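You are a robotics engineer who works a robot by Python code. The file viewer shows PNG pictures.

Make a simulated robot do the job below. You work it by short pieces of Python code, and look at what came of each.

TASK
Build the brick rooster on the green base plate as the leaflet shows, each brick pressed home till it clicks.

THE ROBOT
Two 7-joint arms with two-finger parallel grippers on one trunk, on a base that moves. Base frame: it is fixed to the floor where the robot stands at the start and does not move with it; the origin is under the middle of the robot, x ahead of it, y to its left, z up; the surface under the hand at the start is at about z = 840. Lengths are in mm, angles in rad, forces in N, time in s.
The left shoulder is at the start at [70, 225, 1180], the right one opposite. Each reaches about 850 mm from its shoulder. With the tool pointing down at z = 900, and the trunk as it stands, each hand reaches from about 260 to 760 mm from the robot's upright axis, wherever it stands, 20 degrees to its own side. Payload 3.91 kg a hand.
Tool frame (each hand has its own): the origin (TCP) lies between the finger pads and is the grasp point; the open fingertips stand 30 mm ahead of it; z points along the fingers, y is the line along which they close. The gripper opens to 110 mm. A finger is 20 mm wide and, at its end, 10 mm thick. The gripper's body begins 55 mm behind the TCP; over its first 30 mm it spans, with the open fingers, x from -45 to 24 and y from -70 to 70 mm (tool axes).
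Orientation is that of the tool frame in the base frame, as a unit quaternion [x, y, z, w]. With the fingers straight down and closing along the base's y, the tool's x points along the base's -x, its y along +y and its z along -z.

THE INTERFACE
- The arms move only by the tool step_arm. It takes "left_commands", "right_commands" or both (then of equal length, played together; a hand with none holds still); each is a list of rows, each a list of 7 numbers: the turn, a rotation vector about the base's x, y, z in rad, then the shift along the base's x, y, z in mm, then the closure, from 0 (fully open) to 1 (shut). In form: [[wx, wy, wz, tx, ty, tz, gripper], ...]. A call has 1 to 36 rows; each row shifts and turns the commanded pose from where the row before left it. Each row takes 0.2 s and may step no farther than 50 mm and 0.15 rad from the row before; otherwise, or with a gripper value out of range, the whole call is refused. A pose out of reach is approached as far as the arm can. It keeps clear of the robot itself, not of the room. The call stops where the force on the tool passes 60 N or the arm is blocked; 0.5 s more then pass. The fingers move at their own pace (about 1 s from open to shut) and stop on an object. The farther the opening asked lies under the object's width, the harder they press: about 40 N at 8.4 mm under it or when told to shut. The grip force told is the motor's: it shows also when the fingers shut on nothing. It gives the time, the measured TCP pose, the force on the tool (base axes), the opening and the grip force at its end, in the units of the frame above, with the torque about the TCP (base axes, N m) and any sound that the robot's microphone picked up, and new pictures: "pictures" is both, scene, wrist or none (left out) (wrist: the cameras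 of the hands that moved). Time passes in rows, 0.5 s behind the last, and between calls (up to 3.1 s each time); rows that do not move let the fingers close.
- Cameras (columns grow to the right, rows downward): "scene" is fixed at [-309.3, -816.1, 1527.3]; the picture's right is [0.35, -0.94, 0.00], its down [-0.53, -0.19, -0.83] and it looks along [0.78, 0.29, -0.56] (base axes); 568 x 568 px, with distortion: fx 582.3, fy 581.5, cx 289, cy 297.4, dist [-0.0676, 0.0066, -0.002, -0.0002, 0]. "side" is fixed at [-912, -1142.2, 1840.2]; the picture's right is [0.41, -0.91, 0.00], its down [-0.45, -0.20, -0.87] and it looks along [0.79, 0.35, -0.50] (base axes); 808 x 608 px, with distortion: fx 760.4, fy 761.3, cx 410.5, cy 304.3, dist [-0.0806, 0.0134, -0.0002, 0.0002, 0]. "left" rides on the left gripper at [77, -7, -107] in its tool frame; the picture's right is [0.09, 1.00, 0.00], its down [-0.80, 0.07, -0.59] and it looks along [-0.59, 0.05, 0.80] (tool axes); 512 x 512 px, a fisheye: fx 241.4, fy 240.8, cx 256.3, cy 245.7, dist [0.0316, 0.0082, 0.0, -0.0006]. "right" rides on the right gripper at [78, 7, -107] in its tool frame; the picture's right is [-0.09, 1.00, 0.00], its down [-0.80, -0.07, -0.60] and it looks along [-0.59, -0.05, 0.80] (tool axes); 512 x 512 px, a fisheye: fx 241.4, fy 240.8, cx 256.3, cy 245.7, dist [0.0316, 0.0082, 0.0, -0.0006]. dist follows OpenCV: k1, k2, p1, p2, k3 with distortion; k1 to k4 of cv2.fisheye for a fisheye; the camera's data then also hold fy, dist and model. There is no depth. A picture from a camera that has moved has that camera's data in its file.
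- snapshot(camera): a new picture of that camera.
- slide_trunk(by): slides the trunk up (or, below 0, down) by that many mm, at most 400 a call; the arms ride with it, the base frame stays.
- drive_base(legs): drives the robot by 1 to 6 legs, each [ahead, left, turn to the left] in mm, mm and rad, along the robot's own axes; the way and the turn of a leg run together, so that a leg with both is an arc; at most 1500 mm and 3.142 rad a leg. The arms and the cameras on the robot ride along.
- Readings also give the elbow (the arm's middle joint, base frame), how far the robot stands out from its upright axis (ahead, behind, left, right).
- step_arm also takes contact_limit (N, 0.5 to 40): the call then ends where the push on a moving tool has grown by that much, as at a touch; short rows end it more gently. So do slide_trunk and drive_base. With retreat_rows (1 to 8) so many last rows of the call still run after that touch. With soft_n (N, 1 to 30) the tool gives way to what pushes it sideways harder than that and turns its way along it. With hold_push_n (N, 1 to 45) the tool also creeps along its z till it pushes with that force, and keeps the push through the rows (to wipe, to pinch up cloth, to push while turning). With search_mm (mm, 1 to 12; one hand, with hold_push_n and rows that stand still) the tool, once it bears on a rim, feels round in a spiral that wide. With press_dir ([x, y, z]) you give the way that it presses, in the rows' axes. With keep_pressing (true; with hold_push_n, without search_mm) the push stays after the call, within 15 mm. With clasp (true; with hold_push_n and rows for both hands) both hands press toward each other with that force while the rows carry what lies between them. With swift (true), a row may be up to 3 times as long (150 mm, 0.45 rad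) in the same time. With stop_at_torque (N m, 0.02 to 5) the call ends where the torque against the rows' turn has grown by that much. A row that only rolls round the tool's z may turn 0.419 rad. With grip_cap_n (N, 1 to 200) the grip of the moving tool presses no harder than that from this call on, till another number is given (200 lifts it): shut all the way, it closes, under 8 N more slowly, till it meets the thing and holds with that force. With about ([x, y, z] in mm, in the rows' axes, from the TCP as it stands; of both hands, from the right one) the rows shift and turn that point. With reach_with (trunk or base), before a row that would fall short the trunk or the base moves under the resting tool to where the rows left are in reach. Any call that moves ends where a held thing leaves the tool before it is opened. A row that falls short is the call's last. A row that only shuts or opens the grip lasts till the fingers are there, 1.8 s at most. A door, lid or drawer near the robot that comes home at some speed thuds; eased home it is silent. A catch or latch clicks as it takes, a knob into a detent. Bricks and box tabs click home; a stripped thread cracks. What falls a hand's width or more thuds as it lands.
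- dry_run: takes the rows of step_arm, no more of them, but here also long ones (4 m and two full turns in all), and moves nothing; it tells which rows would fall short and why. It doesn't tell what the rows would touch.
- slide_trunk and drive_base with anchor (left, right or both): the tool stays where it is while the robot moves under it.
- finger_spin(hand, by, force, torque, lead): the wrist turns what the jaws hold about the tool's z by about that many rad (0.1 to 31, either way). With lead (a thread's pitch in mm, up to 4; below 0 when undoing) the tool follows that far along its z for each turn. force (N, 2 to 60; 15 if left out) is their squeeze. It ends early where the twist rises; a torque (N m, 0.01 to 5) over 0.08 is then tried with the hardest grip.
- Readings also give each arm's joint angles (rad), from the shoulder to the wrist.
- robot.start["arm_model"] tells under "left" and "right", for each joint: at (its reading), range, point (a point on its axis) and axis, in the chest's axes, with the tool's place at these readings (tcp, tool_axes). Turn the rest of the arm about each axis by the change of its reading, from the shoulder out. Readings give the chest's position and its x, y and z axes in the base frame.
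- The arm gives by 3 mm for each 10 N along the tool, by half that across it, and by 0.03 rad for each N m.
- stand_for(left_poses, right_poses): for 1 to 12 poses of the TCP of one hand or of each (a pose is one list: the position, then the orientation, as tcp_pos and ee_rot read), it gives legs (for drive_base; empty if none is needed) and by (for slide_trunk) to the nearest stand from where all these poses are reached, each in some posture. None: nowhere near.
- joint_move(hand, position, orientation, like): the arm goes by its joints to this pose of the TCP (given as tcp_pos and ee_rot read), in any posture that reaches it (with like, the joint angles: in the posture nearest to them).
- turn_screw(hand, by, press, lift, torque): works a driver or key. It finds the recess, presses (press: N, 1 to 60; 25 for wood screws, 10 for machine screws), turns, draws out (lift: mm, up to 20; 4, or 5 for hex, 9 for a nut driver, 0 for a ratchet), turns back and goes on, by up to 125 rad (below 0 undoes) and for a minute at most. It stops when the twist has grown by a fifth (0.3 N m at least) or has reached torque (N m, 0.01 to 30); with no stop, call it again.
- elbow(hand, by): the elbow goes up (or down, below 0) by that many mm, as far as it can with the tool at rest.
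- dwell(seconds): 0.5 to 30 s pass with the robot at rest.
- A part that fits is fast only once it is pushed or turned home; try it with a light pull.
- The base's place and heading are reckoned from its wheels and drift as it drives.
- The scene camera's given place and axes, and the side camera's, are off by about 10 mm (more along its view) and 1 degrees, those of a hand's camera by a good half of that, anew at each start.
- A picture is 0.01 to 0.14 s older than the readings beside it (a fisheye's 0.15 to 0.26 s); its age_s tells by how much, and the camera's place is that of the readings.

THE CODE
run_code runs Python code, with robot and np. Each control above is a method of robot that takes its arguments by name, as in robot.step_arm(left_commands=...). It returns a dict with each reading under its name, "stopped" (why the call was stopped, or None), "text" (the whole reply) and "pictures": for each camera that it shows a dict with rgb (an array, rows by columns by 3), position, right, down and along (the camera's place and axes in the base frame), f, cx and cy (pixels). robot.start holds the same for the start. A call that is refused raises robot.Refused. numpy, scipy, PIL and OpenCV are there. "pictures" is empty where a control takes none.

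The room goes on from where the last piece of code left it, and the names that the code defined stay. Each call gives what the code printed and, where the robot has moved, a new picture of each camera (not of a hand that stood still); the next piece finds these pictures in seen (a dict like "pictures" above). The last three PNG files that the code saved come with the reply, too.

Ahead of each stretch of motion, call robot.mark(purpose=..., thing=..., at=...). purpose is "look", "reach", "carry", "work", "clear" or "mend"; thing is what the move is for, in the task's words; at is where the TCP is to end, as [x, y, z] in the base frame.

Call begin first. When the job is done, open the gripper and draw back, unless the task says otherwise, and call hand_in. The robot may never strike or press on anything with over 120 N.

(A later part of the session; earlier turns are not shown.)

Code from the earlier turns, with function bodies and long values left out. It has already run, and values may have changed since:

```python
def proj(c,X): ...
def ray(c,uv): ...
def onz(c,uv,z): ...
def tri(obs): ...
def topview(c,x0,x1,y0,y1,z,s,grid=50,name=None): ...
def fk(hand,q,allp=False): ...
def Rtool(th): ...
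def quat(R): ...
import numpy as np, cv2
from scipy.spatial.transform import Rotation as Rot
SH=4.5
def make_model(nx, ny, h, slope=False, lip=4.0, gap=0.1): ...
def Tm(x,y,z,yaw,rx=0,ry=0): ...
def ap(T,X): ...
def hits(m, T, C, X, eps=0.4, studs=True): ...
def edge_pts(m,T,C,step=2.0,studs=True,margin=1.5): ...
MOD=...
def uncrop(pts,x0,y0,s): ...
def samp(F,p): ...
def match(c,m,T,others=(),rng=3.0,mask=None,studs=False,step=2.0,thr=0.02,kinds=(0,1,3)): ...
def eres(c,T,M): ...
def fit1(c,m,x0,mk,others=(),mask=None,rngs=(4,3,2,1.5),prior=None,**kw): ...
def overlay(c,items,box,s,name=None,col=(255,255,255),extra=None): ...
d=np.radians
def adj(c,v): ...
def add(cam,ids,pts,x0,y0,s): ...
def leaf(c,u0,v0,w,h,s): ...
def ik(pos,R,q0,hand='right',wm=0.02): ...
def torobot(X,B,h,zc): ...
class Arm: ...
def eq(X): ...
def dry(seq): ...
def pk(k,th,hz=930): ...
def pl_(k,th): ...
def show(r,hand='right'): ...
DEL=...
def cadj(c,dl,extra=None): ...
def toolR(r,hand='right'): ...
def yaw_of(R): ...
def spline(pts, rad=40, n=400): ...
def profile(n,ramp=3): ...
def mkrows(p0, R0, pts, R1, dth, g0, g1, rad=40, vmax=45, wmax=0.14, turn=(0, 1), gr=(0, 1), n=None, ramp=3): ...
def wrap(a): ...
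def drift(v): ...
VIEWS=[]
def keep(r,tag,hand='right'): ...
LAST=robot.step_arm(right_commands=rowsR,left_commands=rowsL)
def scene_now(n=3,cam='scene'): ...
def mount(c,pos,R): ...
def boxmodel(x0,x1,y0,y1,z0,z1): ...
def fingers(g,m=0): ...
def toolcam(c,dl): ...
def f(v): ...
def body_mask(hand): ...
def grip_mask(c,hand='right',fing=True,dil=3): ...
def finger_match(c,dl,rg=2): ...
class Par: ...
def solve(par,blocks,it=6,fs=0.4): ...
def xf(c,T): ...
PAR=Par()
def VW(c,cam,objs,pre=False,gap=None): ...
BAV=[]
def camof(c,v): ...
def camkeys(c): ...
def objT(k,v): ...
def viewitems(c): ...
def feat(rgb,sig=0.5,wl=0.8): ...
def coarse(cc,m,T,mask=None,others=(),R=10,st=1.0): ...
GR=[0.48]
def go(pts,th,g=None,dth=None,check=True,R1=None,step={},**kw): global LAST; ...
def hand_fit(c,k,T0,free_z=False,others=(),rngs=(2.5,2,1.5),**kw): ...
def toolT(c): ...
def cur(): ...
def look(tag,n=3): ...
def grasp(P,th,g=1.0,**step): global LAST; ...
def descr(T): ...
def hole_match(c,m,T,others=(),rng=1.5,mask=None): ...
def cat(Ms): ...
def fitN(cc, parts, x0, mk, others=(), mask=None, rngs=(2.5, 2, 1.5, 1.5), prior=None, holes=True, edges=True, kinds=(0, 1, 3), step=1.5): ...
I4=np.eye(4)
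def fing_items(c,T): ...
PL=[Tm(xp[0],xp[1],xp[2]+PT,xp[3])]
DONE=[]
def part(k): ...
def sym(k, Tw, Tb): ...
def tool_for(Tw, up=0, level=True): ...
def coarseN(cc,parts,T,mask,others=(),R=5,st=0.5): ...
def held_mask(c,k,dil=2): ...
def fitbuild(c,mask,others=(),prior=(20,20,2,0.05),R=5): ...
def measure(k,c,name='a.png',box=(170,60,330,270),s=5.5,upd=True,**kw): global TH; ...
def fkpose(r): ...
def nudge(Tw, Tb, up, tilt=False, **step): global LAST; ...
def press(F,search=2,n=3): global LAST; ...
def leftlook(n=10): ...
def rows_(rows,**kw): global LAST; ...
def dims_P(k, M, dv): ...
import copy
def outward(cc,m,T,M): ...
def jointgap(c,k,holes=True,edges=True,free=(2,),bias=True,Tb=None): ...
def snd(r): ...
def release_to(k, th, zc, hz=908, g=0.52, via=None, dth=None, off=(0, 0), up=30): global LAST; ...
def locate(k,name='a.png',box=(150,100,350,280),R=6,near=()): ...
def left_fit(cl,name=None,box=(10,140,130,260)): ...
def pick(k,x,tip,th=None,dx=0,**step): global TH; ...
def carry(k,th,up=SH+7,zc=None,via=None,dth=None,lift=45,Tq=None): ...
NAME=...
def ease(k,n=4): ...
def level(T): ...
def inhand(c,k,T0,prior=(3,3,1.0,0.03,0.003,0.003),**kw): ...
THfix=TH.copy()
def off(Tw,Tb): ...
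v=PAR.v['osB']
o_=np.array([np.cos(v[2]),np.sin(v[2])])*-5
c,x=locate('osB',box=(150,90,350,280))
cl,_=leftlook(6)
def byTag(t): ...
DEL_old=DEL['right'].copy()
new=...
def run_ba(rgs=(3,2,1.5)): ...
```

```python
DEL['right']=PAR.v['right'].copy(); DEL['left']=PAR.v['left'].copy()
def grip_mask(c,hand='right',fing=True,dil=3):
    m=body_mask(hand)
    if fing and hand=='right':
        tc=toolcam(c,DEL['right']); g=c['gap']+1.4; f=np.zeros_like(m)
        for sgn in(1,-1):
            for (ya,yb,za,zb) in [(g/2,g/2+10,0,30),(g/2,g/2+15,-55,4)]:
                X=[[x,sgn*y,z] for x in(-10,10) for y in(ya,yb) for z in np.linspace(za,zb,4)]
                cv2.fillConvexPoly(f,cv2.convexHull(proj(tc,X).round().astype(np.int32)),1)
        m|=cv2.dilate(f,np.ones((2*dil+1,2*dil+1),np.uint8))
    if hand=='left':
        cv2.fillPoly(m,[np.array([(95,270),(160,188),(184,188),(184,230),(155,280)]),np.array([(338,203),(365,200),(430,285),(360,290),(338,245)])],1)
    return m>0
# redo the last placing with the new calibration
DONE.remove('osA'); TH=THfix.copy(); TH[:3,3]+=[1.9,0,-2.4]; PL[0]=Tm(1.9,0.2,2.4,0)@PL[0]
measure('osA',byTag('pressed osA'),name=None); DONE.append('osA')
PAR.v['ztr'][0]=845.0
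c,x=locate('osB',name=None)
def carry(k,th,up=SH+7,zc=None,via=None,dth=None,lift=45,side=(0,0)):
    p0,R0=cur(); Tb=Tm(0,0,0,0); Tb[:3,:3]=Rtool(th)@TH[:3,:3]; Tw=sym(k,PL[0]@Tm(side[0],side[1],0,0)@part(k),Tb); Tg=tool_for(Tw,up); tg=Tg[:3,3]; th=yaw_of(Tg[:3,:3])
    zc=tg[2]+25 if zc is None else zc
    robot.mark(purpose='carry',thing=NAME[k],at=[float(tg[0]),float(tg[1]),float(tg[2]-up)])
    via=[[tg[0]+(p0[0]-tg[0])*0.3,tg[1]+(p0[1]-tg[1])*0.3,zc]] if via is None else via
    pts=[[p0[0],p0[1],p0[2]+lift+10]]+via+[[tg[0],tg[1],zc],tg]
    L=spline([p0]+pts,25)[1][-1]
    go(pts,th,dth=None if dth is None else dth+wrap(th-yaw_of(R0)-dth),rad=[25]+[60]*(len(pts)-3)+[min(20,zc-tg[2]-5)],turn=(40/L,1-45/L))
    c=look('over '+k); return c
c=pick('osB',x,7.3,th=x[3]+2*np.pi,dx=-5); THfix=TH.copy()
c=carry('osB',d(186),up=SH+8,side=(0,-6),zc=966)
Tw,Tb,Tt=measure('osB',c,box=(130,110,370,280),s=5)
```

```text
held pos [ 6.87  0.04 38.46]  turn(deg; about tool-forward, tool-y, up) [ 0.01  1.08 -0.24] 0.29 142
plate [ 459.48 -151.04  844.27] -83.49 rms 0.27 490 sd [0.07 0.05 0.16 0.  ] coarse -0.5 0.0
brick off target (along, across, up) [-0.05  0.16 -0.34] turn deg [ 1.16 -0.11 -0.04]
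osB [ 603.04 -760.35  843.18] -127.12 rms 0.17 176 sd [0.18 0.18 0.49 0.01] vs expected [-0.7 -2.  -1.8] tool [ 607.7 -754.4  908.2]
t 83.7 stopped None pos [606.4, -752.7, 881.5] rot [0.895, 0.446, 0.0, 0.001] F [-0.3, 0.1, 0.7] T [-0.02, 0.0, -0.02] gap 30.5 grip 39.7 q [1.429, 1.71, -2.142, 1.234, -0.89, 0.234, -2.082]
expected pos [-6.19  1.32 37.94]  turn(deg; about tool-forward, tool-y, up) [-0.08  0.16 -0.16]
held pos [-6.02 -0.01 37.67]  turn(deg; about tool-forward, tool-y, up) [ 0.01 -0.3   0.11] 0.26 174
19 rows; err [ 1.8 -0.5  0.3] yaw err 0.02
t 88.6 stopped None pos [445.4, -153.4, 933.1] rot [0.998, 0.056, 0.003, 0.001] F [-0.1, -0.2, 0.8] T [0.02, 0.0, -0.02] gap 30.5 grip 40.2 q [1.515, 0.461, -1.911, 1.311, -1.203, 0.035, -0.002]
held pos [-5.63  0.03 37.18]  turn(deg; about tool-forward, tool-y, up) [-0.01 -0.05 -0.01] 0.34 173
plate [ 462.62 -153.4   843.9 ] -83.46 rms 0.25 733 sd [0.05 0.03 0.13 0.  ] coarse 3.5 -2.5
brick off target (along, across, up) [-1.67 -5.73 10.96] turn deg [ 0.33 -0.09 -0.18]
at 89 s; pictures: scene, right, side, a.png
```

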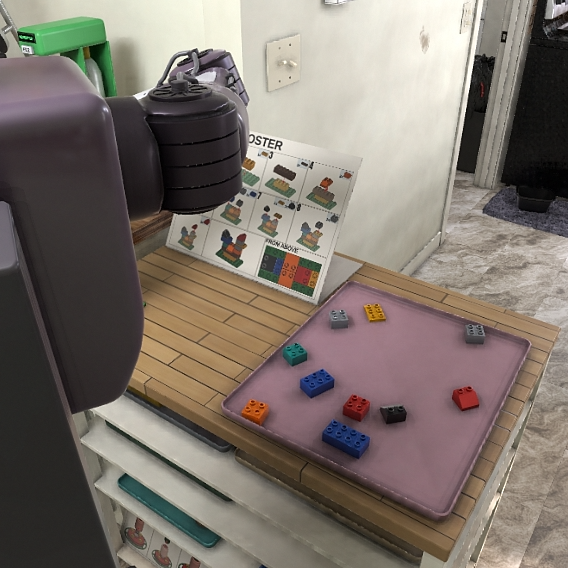

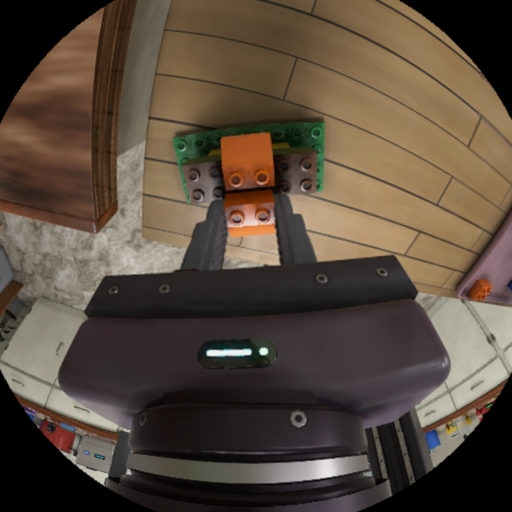

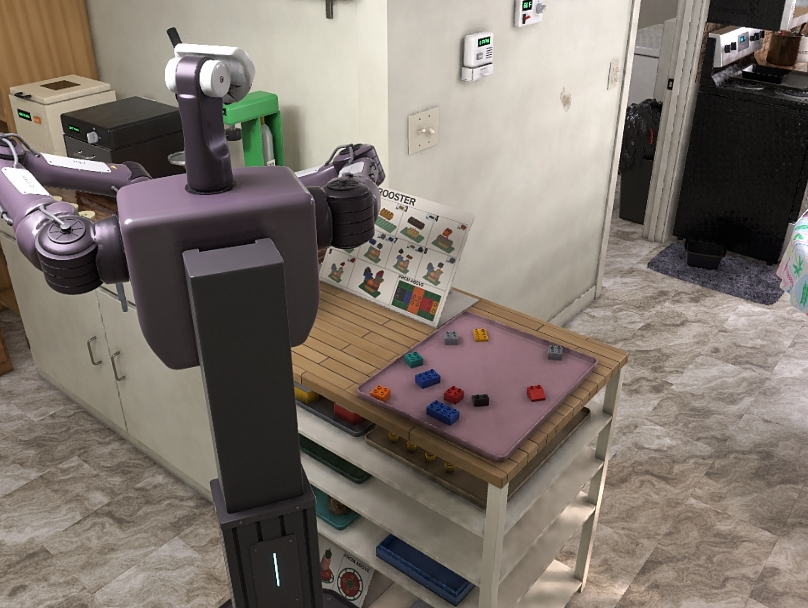

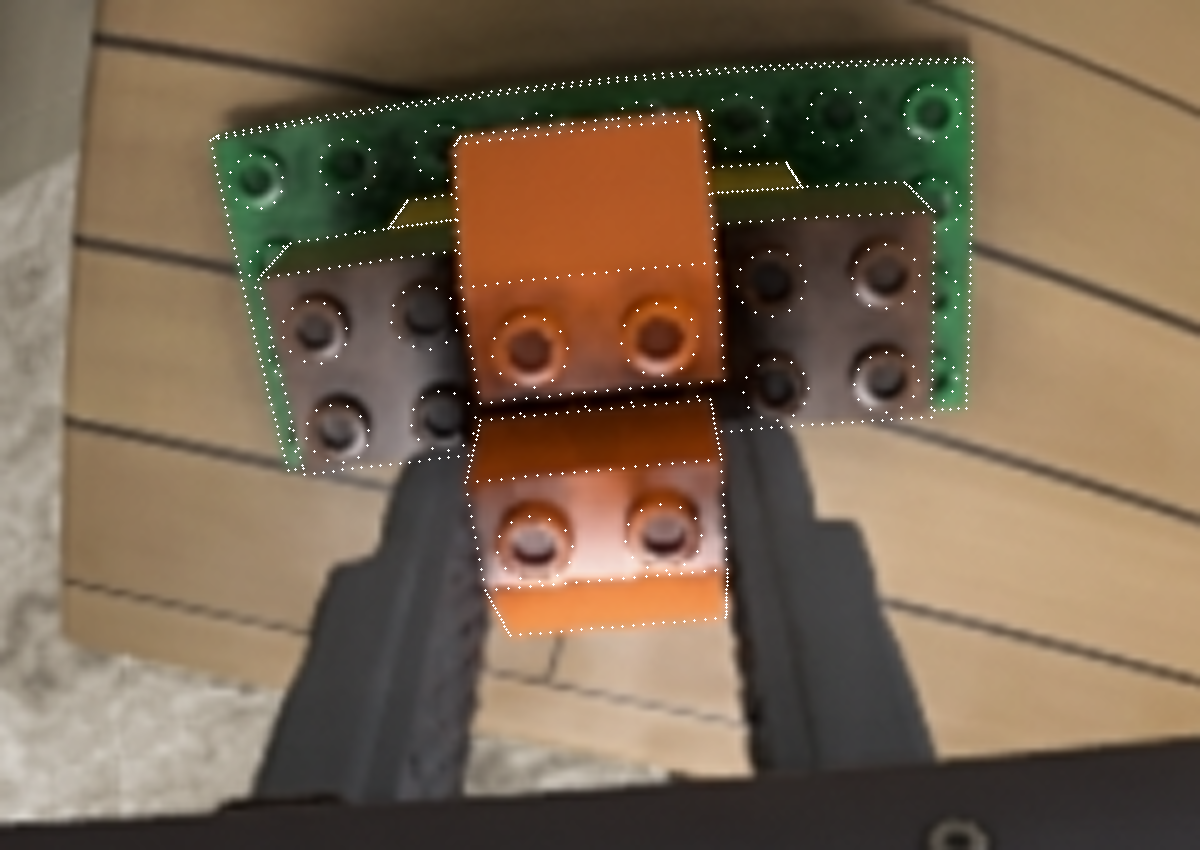

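```python
def measure(k,c,name='a.png',box=(170,60,330,270),s=5.5,upd=True,refit=True,**kw):
    global TH
    if refit: TH,r1,n1=inhand(c,k,TH); print('held',descr(TH),r1,n1)
    Tt=toolT(c); Tb=Tt@TH
    cc,parts,Tp,M=fitbuild(c,held_mask(c,k),[(MOD[k],Tb)],**kw)
    Tw=sym(k,Tp@part(k),Tb); E=np.linalg.inv(Tp)[:3,:3]@(Tb[:3,3]-Tw[:3,3])
    print('brick off target (along, across, up)',E.round(2),'turn deg',np.degrees(Rot.from_matrix(Tp[:3,:3].T@Tb[:3,:3]@Tw[:3,:3].T@Tp[:3,:3]).as_rotvec()).round(2))
    if name: overlay(cc,[(MOD[k],Tb)]+[(m,Tp@T) for m,T in parts],box,s,name)
    if upd: PL[0]=Tp
    return Tw,Tb,Tt
def mixTH(A,B_):
    T=level(A)@Tm(0,0,0,0.5*Rot.from_matrix(level(A)[:3,:3].T@level(B_)[:3,:3]).as_rotvec()[2]); T[:3,3]=(A[:3,3]+B_[:3,3])/2; return T
def nudge(Tw,Tb,up,bias=(0,0),**step):
    global LAST
    dp=Tw[:3,3]+PL[0][:3,:3]@[bias[0],bias[1],up]-Tb[:3,3]; w=Rot.from_matrix(Tw[:3,:3]@Tb[:3,:3].T).as_rotvec(); w[:2]=0
    dp=dp-np.cross(w,Tb[:3,3]-cur()[0])
    rows=[[*(w*a),dp[0]*a,dp[1]*a,dp[2]*b,GR[0]] for a,b in((0.5,0.3),(0.4,0.35),(0.1,0.25),(0,0.1))]
    LAST=robot.step_arm(right_commands=[list(map(float,r)) for r in rows],**step); print('nudge',dp.round(2),np.degrees(w).round(2)); show(LAST); snd(LAST)
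def slide(Tw,Tb,gain=1.15):
    dp=(Tw[:3,3]-Tb[:3,3])*gain; print('slide',dp[:2].round(2))
    rows_([[0,0,0,dp[0]/3,dp[1]/3,0,GR[0]]]*3+[[0,0,0,0,0,0,GR[0]]],hold_push_n=1.5)
def seat(k,Tw,Tb,F,bias=(0,0),tol=0.6,n=5,**kw):
    p=cur()[0]+Tw[:3,3]-Tb[:3,3]
    robot.mark(purpose='work',thing=NAME[k],at=[float(a) for a in p])
    nudge(Tw,Tb,SH+0.5,bias)
    c=look('low '+k); Tw,Tb,Tt=measure(k,c,refit=False,**kw); E=off(Tw,Tb)
    if tol<np.hypot(E[0],E[1])<2.5:
        slide(Tw,Tb); c=look('slid '+k); Tw,Tb,Tt=measure(k,c,refit=False,**kw); E=off(Tw,Tb)
    if np.hypot(E[0],E[1])<=tol:
        press(F,search=0,n=n); c=look('pressed '+k); Tw,Tb,Tt=measure(k,c,refit=False,**kw)
    return Tw,Tb,Tt
TH=mixTH(THfix,TH); THfix=TH.copy(); Tb=Tt@TH
Tw,Tb,Tt=seat('osB',Tw,Tb,14,bias=(0,0.3),box=(130,110,370,280),s=5)
```

```text
nudge [ 6.38 -0.96 -5.71] [0.   0.   0.12]
t 89.7 stopped None pos [452.3, -153.2, 927.2] rot [0.998, 0.056, 0.003, 0.001] F [-0.1, 0.7, 0.6] T [0.01, 0.0, -0.03] gap 30.5 grip 40.1 q [1.506, 0.459, -1.916, 1.29, -1.192, 0.038, -0.021]
plate [ 461.73 -154.2   843.68] -83.35 rms 0.26 678 sd [0.05 0.04 0.15 0.  ] coarse -1.0 -1.0
brick off target (along, across, up) [ 0.28 -0.39  6.03] turn deg [ 0.31 -0.1  -0.14]
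t 90.9 stopped None pos [449.7, -152.9, 921.0] rot [0.998, 0.056, 0.003, 0.002] F [-2.0, -2.8, 15.5] T [-0.13, 0.06, 0.01] gap 30.5 grip 40.1 q [1.491, 0.443, -1.922, 1.258, -1.182, 0.038, -0.033]
   >> right_mean force: [-0.53, -0.8, 8.47]
   >> heard: click
plate [ 460.6  -154.42  843.82] -83.52 rms 0.26 672 sd [0.05 0.04 0.14 0.  ] coarse -1.0 -0.5
brick off target (along, across, up) [-0.05 -0.66 -0.89] turn deg [ 0.36 -0.16 -0.01]
at 91 s; pictures: scene, right, side, a.png
```

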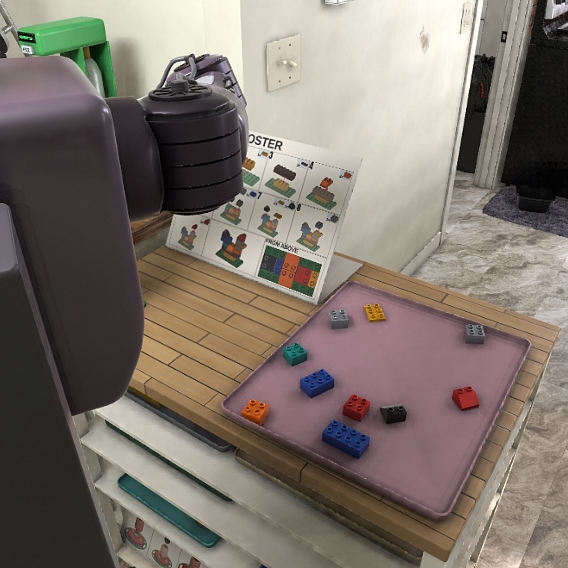

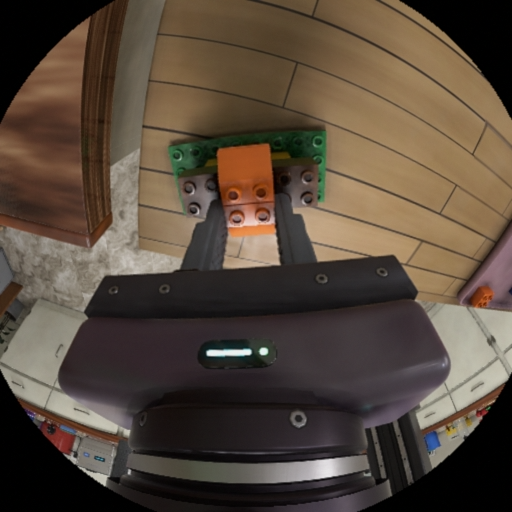

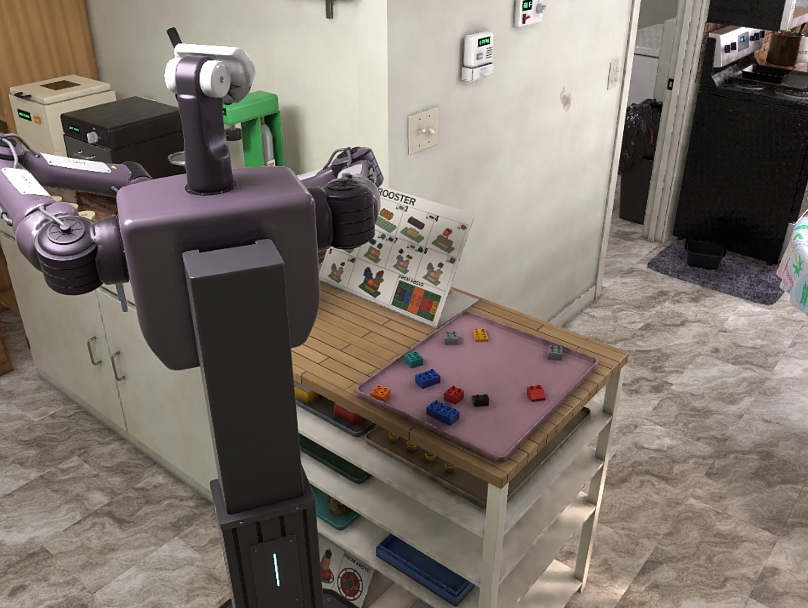

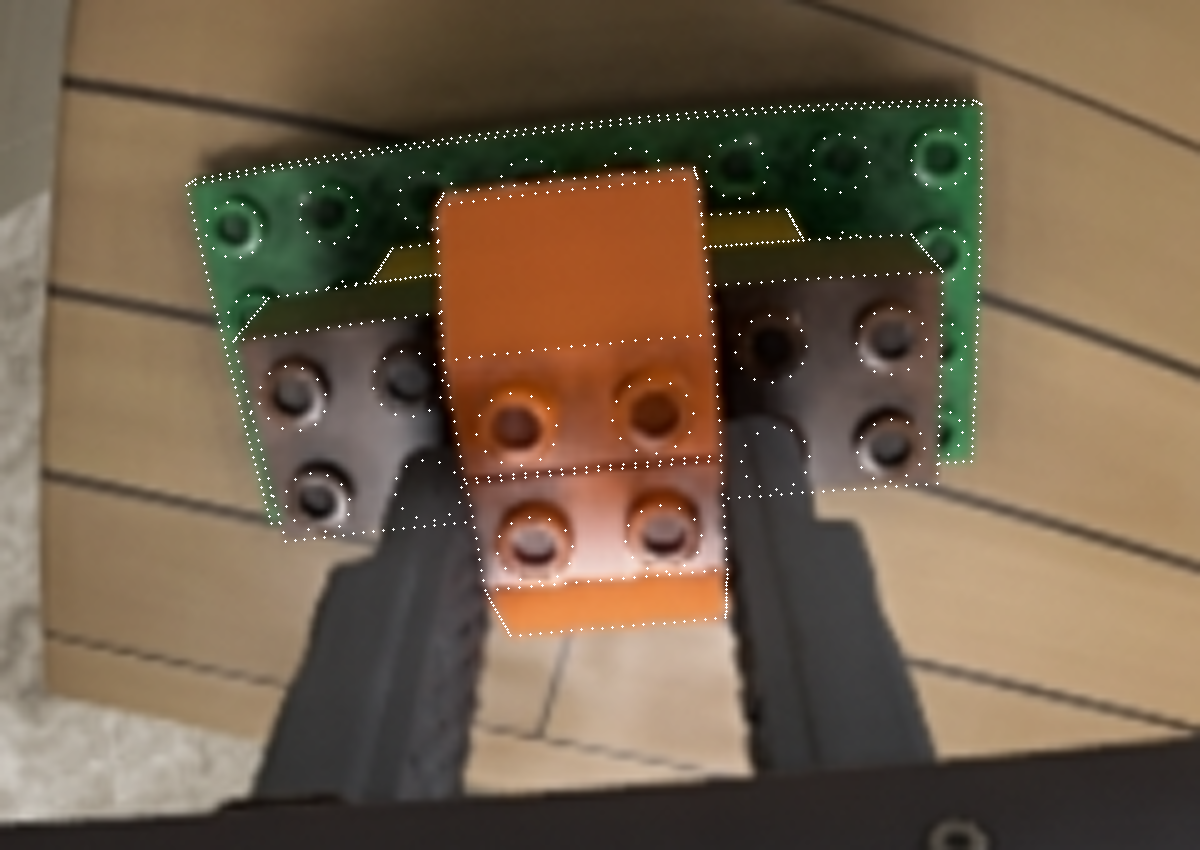

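```python
DONE.append('osB')
ease('osB',3)
v=PAR.v['o22']; print(v); o_=np.array([np.cos(v[2]),np.sin(v[2])])*3
robot.mark(purpose='reach',thing=NAME['o22'],at=[float(v[0]+o_[0]),float(v[1]+o_[1]),884])
def release_to(k,th,zc,hz=908,g=0.56,via=None,dth=None,off=(0,0),up=30,zpre=933):
    global LAST
    p0,R0=cur(); v=PAR.v[k]; tgt=np.array([v[0]+off[0],v[1]+off[1],hz])
    via=[[p0[0]+(tgt[0]-p0[0])*0.3,p0[1]+(tgt[1]-p0[1])*0.3,zc]] if via is None else via
    pts=[[p0[0],p0[1],zc]]+via+[[tgt[0],tgt[1],zpre],tgt]
    if dth is None: dth=wrap(th-yaw_of(R0))
    L=spline([p0]+pts,25)[1][-1]
    rows=[[0,0,0,0,0,0,g]]+mkrows(p0,R0,pts,Rtool(th),dth,g,g,rad=[max(10,zc-p0[2]-up)]+[60]*(len(pts)-3)+[zpre-hz],turn=((zc-p0[2])/L,0.95))
    tx=robot.dry_run(right_commands=rows)['text']
    if 'every row' not in tx: print('DRY:',tx); raise RuntimeError('not in reach')
    LAST=robot.step_arm(right_commands=rows); GR[0]=g; print(len(rows),'rows; err',(np.array(LAST['right_tcp_pos'])-tgt).round(1)); show(LAST); snd(LAST)
release_to('o22',v[2]+np.pi,966,off=o_,zpre=922)
c,x=locate('o22',box=(150,90,350,280))
```

```text
t 91.7 stopped None pos [449.7, -153.0, 921.1] rot [0.998, 0.057, 0.002, 0.002] F [0.4, -0.2, -0.9] T [0.02, 0.04, 0.01] gap 30.5 grip 40.2 q [1.492, 0.452, -1.918, 1.274, -1.185, 0.033, -0.028]
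   >> right_mean force: [-0.13, -0.64, 5.38]
[ 292.771 -541.858   -0.069]
15 rows; err [ 0.9 -1.8 -1. ]
t 96.9 stopped None pos [296.7, -543.9, 907.0] rot [0.999, -0.036, -0.001, -0.003] F [-0.2, 0.0, 0.6] T [-0.01, -0.03, -0.03] gap 48.3 grip 0.1 q [1.157, 1.833, -2.07, 2.487, -0.829, -0.586, -0.297]
o22 [ 291.46 -542.72  842.06] -4.01 rms 0.18 183 sd [0.21 0.07 0.42 0.  ] vs expected [-1.3 -0.9 -2.9] tool [ 296.3 -545.   905.8]
at 97 s; pictures: scene, right, side, a.png
```

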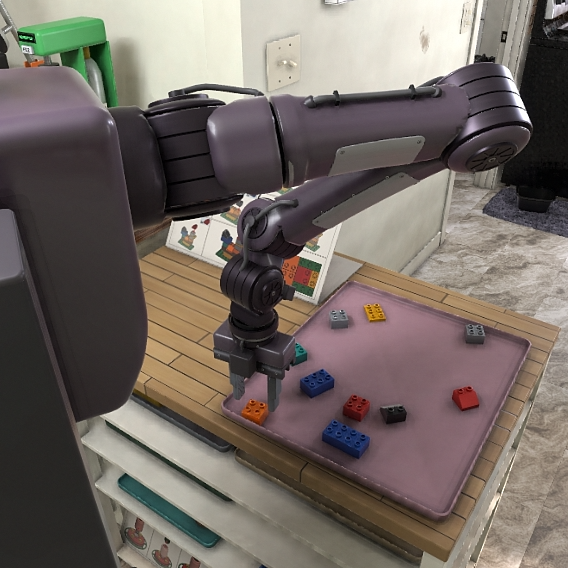

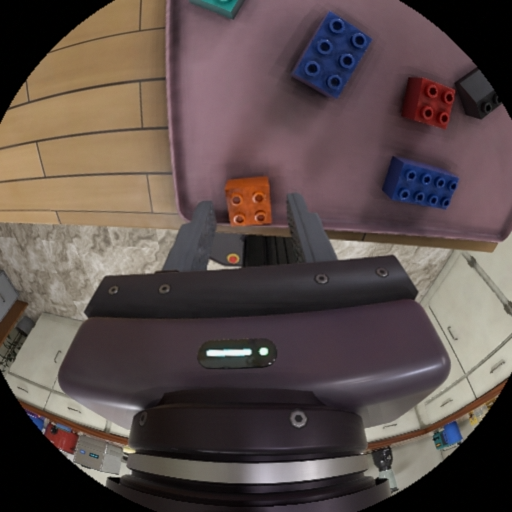

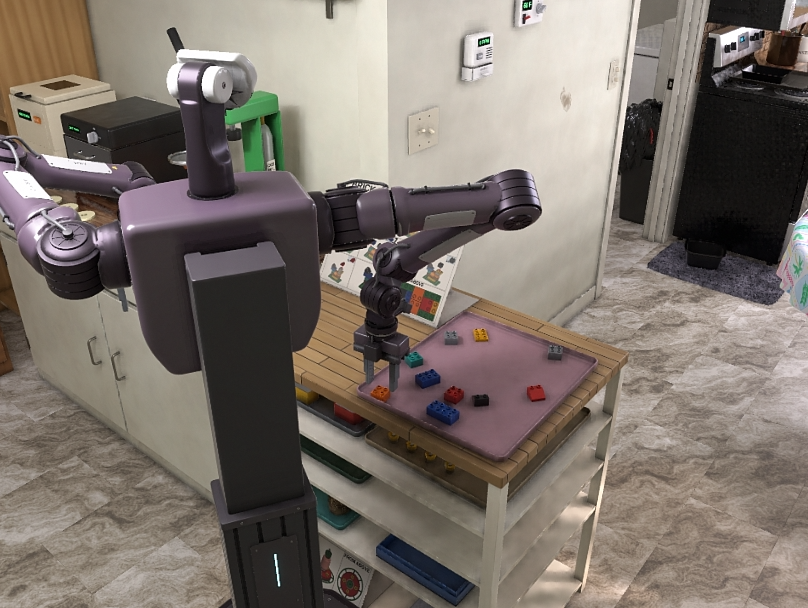

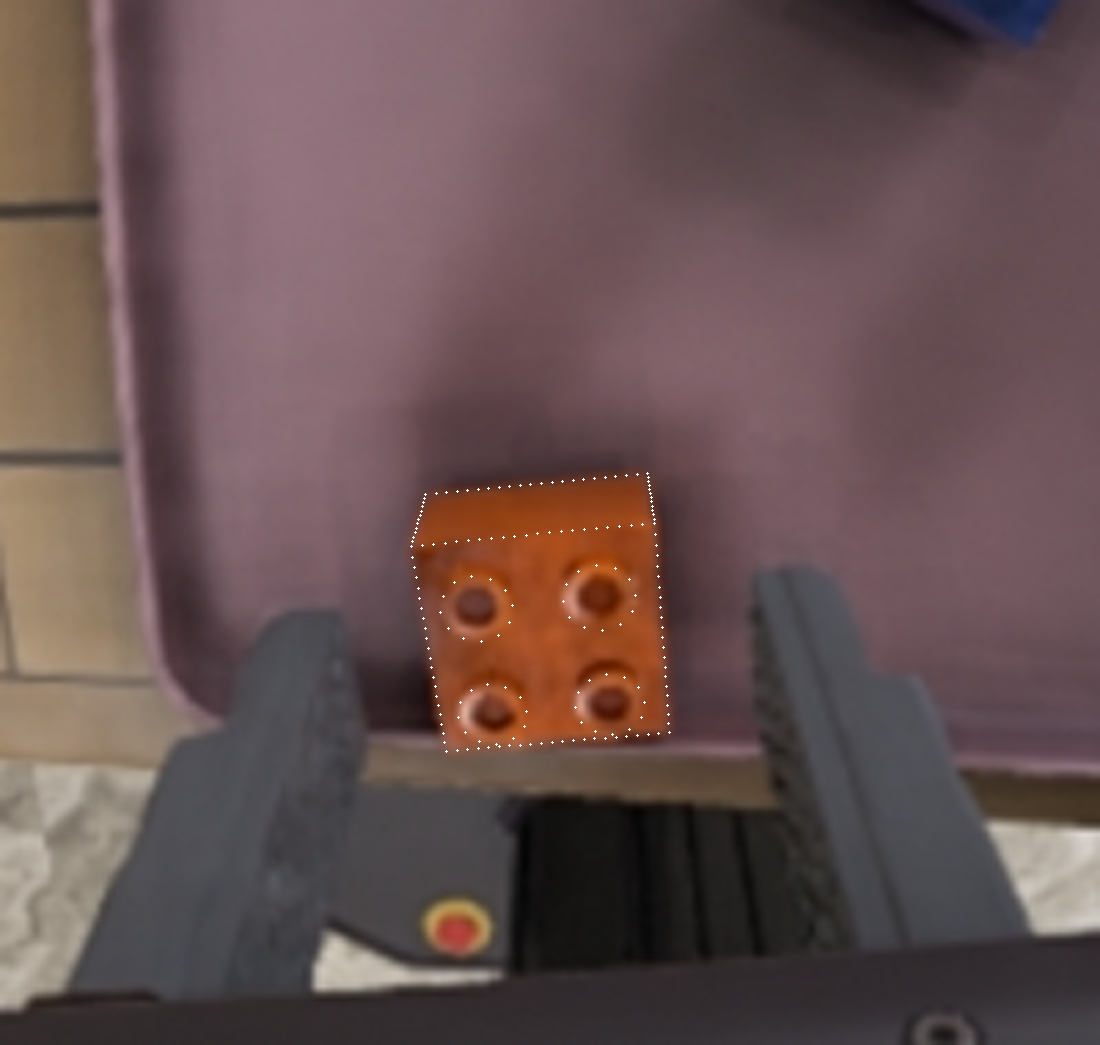

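```python
print('rim',onz(cadj(c,DEL['right']),uncrop([(370,738),(430,742),(720,748)],150,90,5.5),x[2]+11))
c=pick('o22',x,9,dx=3); THfix=TH.copy()
c=carry('o22',d(96.5),up=SH+8,side=(6,0),zc=968,lift=18)
Tw,Tb,Tt=measure('o22',c,box=(170,80,330,280))
```

```text
rim [[ 276.081 -513.188  853.06 ]
 [ 273.825 -521.936  853.06 ]
 [ 265.605 -564.505  853.06 ]]
t 99.0 stopped None pos [294.7, -542.1, 883.4] rot [0.999, -0.036, -0.001, 0.001] F [-0.4, -0.3, 1.7] T [0.01, -0.02, 0.03] gap 30.3 grip 40.1 q [1.121, 1.73, -2.121, 2.419, -0.733, -0.62, -0.302]
expected pos [-1.76 -0.05 39.65]  turn(deg; about tool-forward, tool-y, up) [-0.26  0.17  0.2 ]
held pos [-1.91 -0.02 39.21]  turn(deg; about tool-forward, tool-y, up) [-0.01 -0.04 -0.35] 0.23 186
16 rows; err [0.9 1.2 1.5] yaw err 0.14
t 103.3 stopped None pos [466.0, -192.9, 935.4] rot [0.749, -0.663, 0.004, -0.001] F [-0.6, 0.2, 0.3] T [-0.01, 0.01, 0.03] gap 30.3 grip 39.8 q [1.562, 0.592, -1.944, 1.428, -1.196, 0.037, 1.538]
held pos [-1.54  0.03 38.59]  turn(deg; about tool-forward, tool-y, up) [ 0.    0.02 -0.16] 0.31 172
plate [ 461.39 -153.21  845.75] -83.86 rms 0.29 304 sd [0.13 0.13 0.36 0.  ] coarse 1.0 2.0
brick off target (along, across, up) [ 5.71 -0.06 12.39] turn deg [ 0.28 -0.31  0.64]
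at 103 s; pictures: scene, right, side, a.png
```

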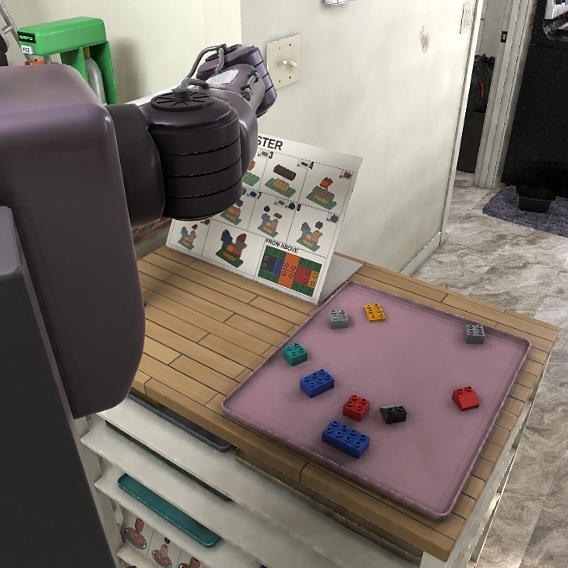

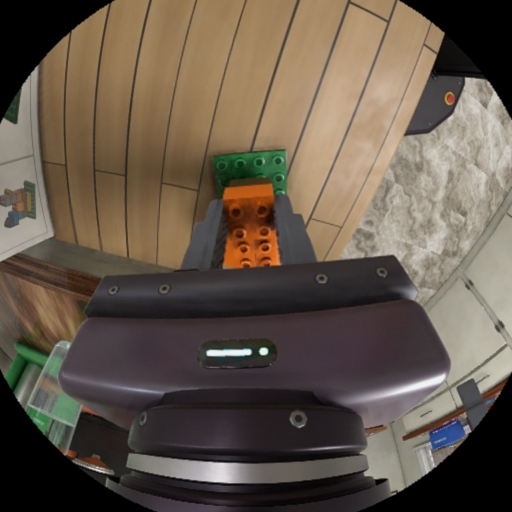

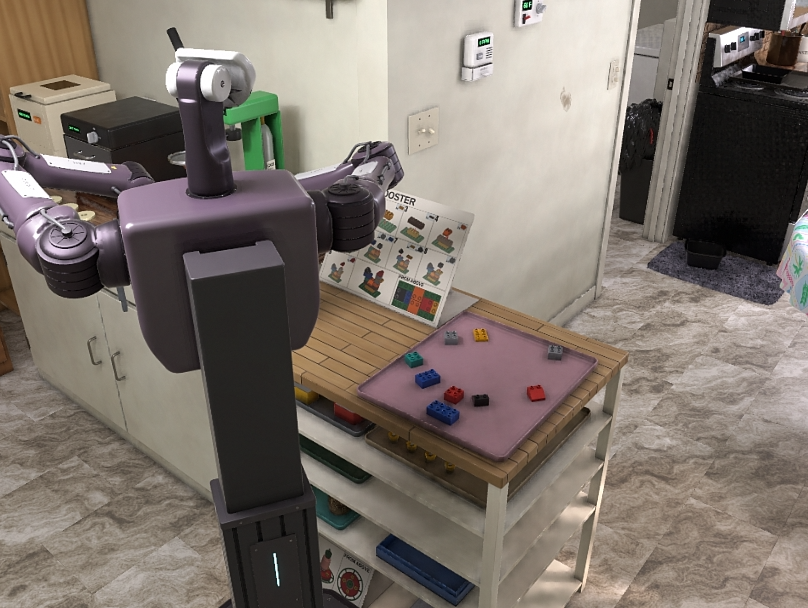

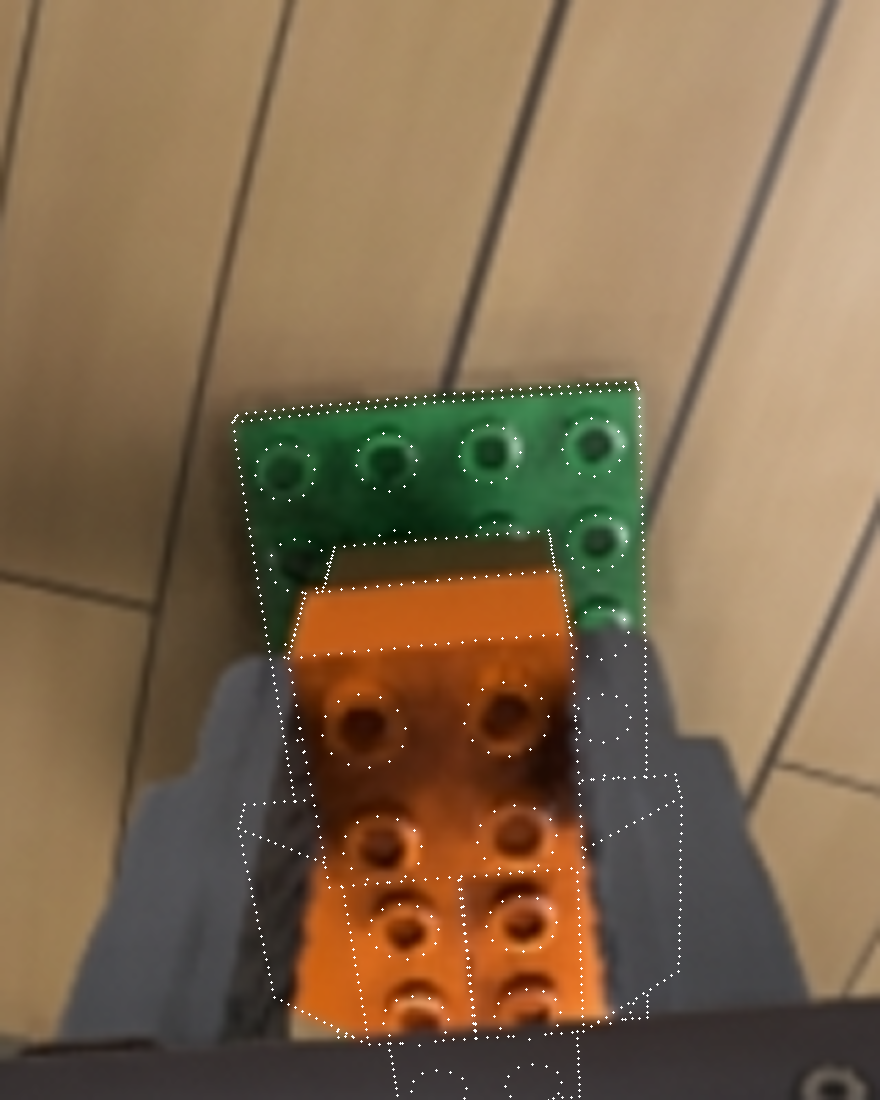

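```python
TH=mixTH(THfix,TH); THfix=TH.copy(); Tb=Tt@TH
Tw,Tb,Tt=seat('o22',Tw,Tb,20,bias=(-0.3,0),box=(170,80,330,280))
```

```text
nudge [-0.61  5.8  -7.08] [ 0.    0.   -0.55]
t 104.3 stopped None pos [465.6, -185.6, 927.7] rot [0.745, -0.667, 0.004, 0.0] F [0.0, -0.5, 0.9] T [0.02, -0.01, 0.02] gap 30.3 grip 39.5 q [1.545, 0.565, -1.944, 1.393, -1.187, 0.037, 1.541]
plate [ 459.93 -152.16  844.3 ] -83.95 rms 0.29 354 sd [0.11 0.11 0.31 0.  ] coarse -1.0 1.0
brick off target (along, across, up) [-0.08  0.9   6.99] turn deg [ 0.2  -0.24  0.1 ]
slide [-1.02 -0.2 ]
t 105.3 stopped None pos [463.8, -185.6, 925.3] rot [0.745, -0.667, 0.004, 0.0] F [-1.0, -0.3, -0.4] T [0.0, -0.01, 0.0] gap 30.3 grip 40.4 q [1.541, 0.565, -1.944, 1.393, -1.183, 0.035, 1.541]
plate [ 460.97 -152.21  845.04] -83.88 rms 0.26 325 sd [0.11 0.11 0.3  0.  ] coarse 1.5 0.0
brick off target (along, across, up) [ 0.72 -0.45  4.76] turn deg [ 0.14 -0.23  0.13]
at 105 s; pictures: scene, right, side, a.png
```

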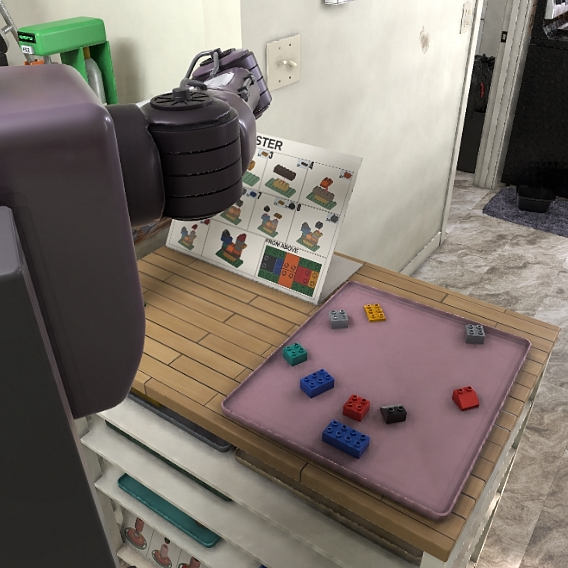

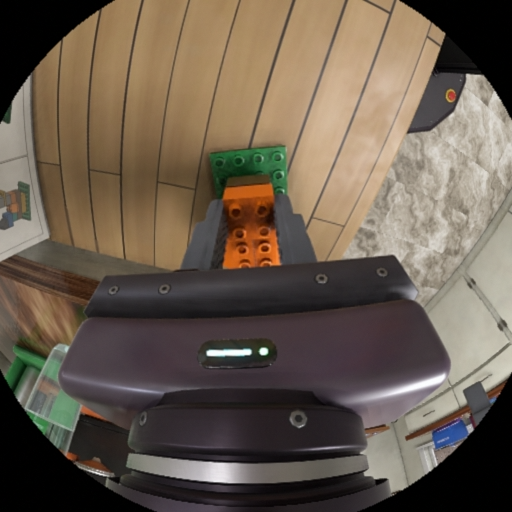

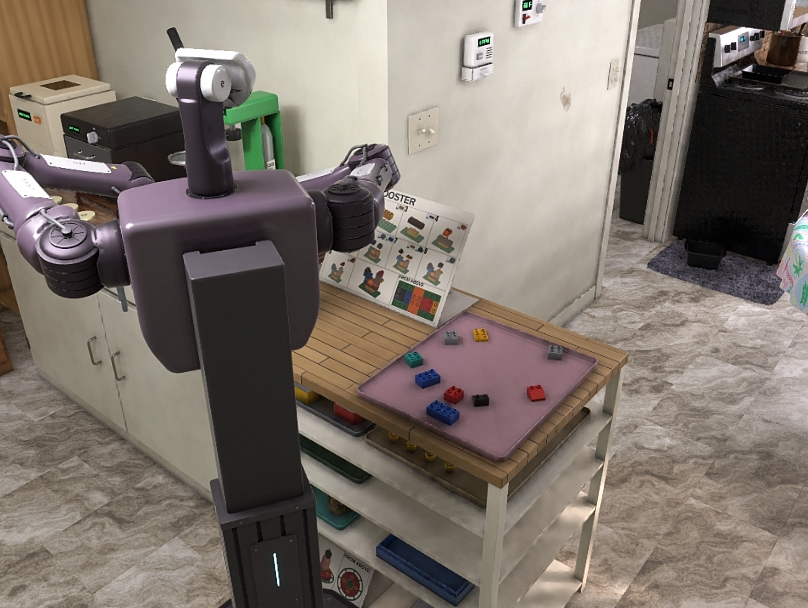

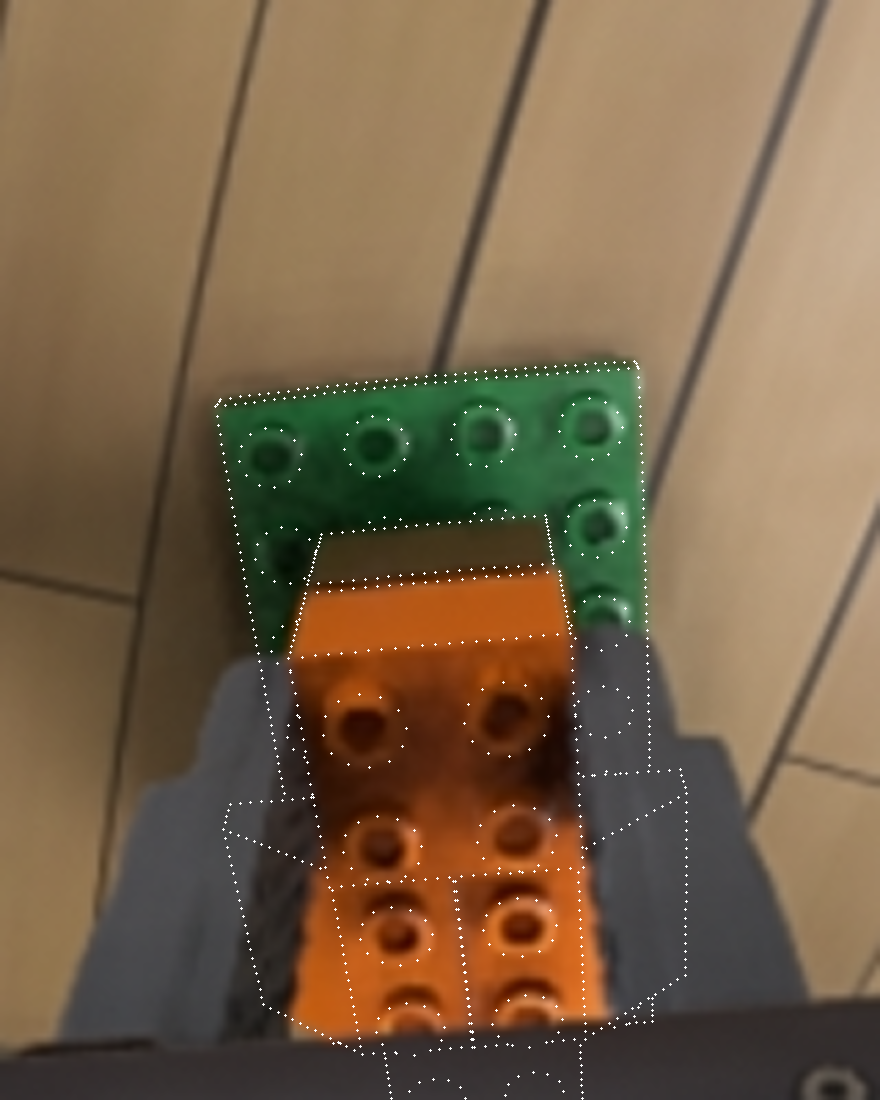

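```python
press(20,search=0,n=5); c=look('pressed o22'); Tw,Tb,Tt=measure('o22',c,refit=False,box=(170,80,330,280))
```

```text
t 106.5 stopped None pos [465.7, -187.0, 925.9] rot [0.745, -0.667, -0.001, -0.002] F [0.7, -3.9, 20.2] T [0.12, 0.16, -0.01] gap 30.3 grip 39.9 q [1.532, 0.565, -1.941, 1.381, -1.176, 0.037, 1.531]
   >> right_mean force: [0.49, -2.85, 16.63]
plate [ 461.4  -153.68  845.44] -83.92 rms 0.28 319 sd [0.11 0.11 0.29 0.  ] coarse 0.5 -1.5
brick off target (along, across, up) [ 0.09 -0.37  3.38] turn deg [ 0.12  0.15 -0.04]
at 107 s; pictures: scene, side, a.png
```

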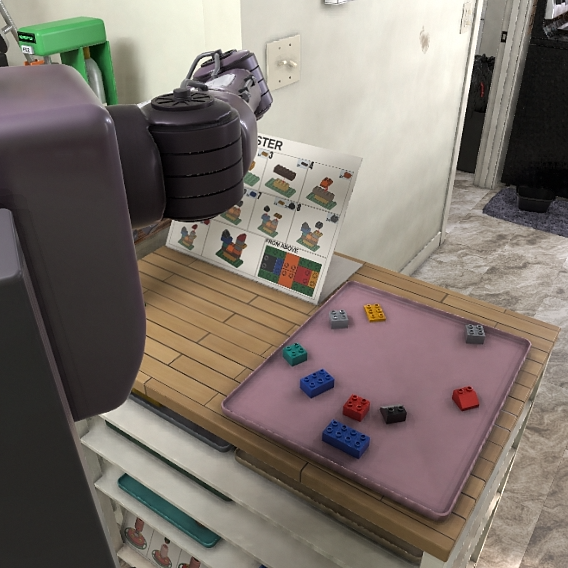

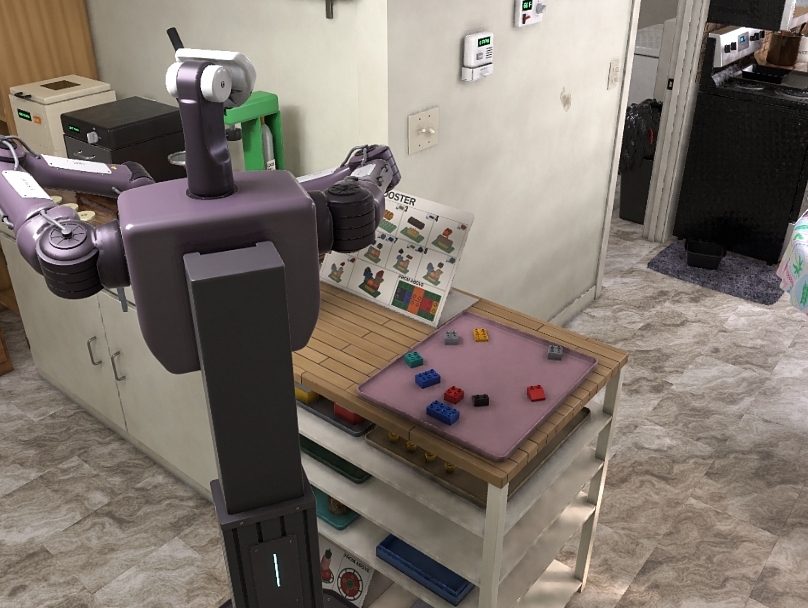

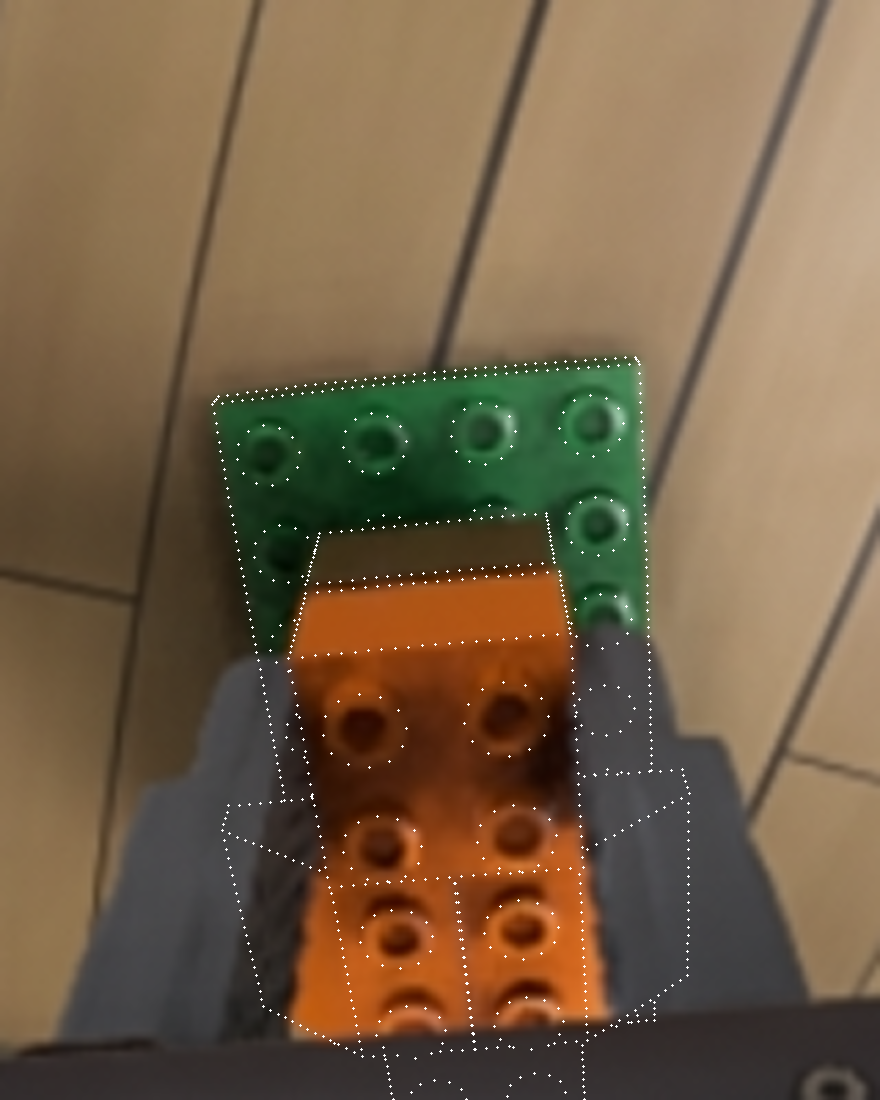

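```python
robot.mark(purpose='mend',thing=NAME['o22'],at=[465,-185,921])
dp=PL[0][:3,:3]@[-1.1,0.5,0]
rows_([[0,0,0,0,0,0,1]]*1+[[0,0,0,dp[0]/3,dp[1]/3,0,1]]*3+[[0,0,0,0,0,0,1]]*1,hold_push_n=3)
c=look('slid o22'); Tw,Tb,Tt=measure('o22',c,refit=False,box=(170,80,330,280))
def cop(r):
    F=np.array(r['right_ft_force']); T=np.array(r['right_ft_torque']); rz=-TH[2,3]/1000
    p=np.array([(rz*F[0]-T[1])/F[2],(T[0]+rz*F[1])/F[2],0])*1000-toolR(r)@[TH[0,3],TH[1,3],0]
    return (PL[0][:3,:3].T@p)[:2].round(1)
print(cop(LAST))
```

```text
t 107.7 stopped None pos [465.0, -185.7, 924.8] rot [0.746, -0.666, 0.003, 0.001] F [-0.9, -0.5, 0.9] T [-0.02, -0.02, 0.0] gap 30.3 grip 40.0 q [1.534, 0.562, -1.941, 1.384, -1.185, 0.033, 1.536]
plate [ 460.36 -151.97  844.38] -83.85 rms 0.27 323 sd [0.1  0.11 0.29 0.  ] coarse -1.0 2.0
brick off target (along, across, up) [-0.13 -0.2   3.27] turn deg [ 0.07 -0.33  0.09]
[ 8.9 60.7]
at 108 s; pictures: scene, side, a.png
```

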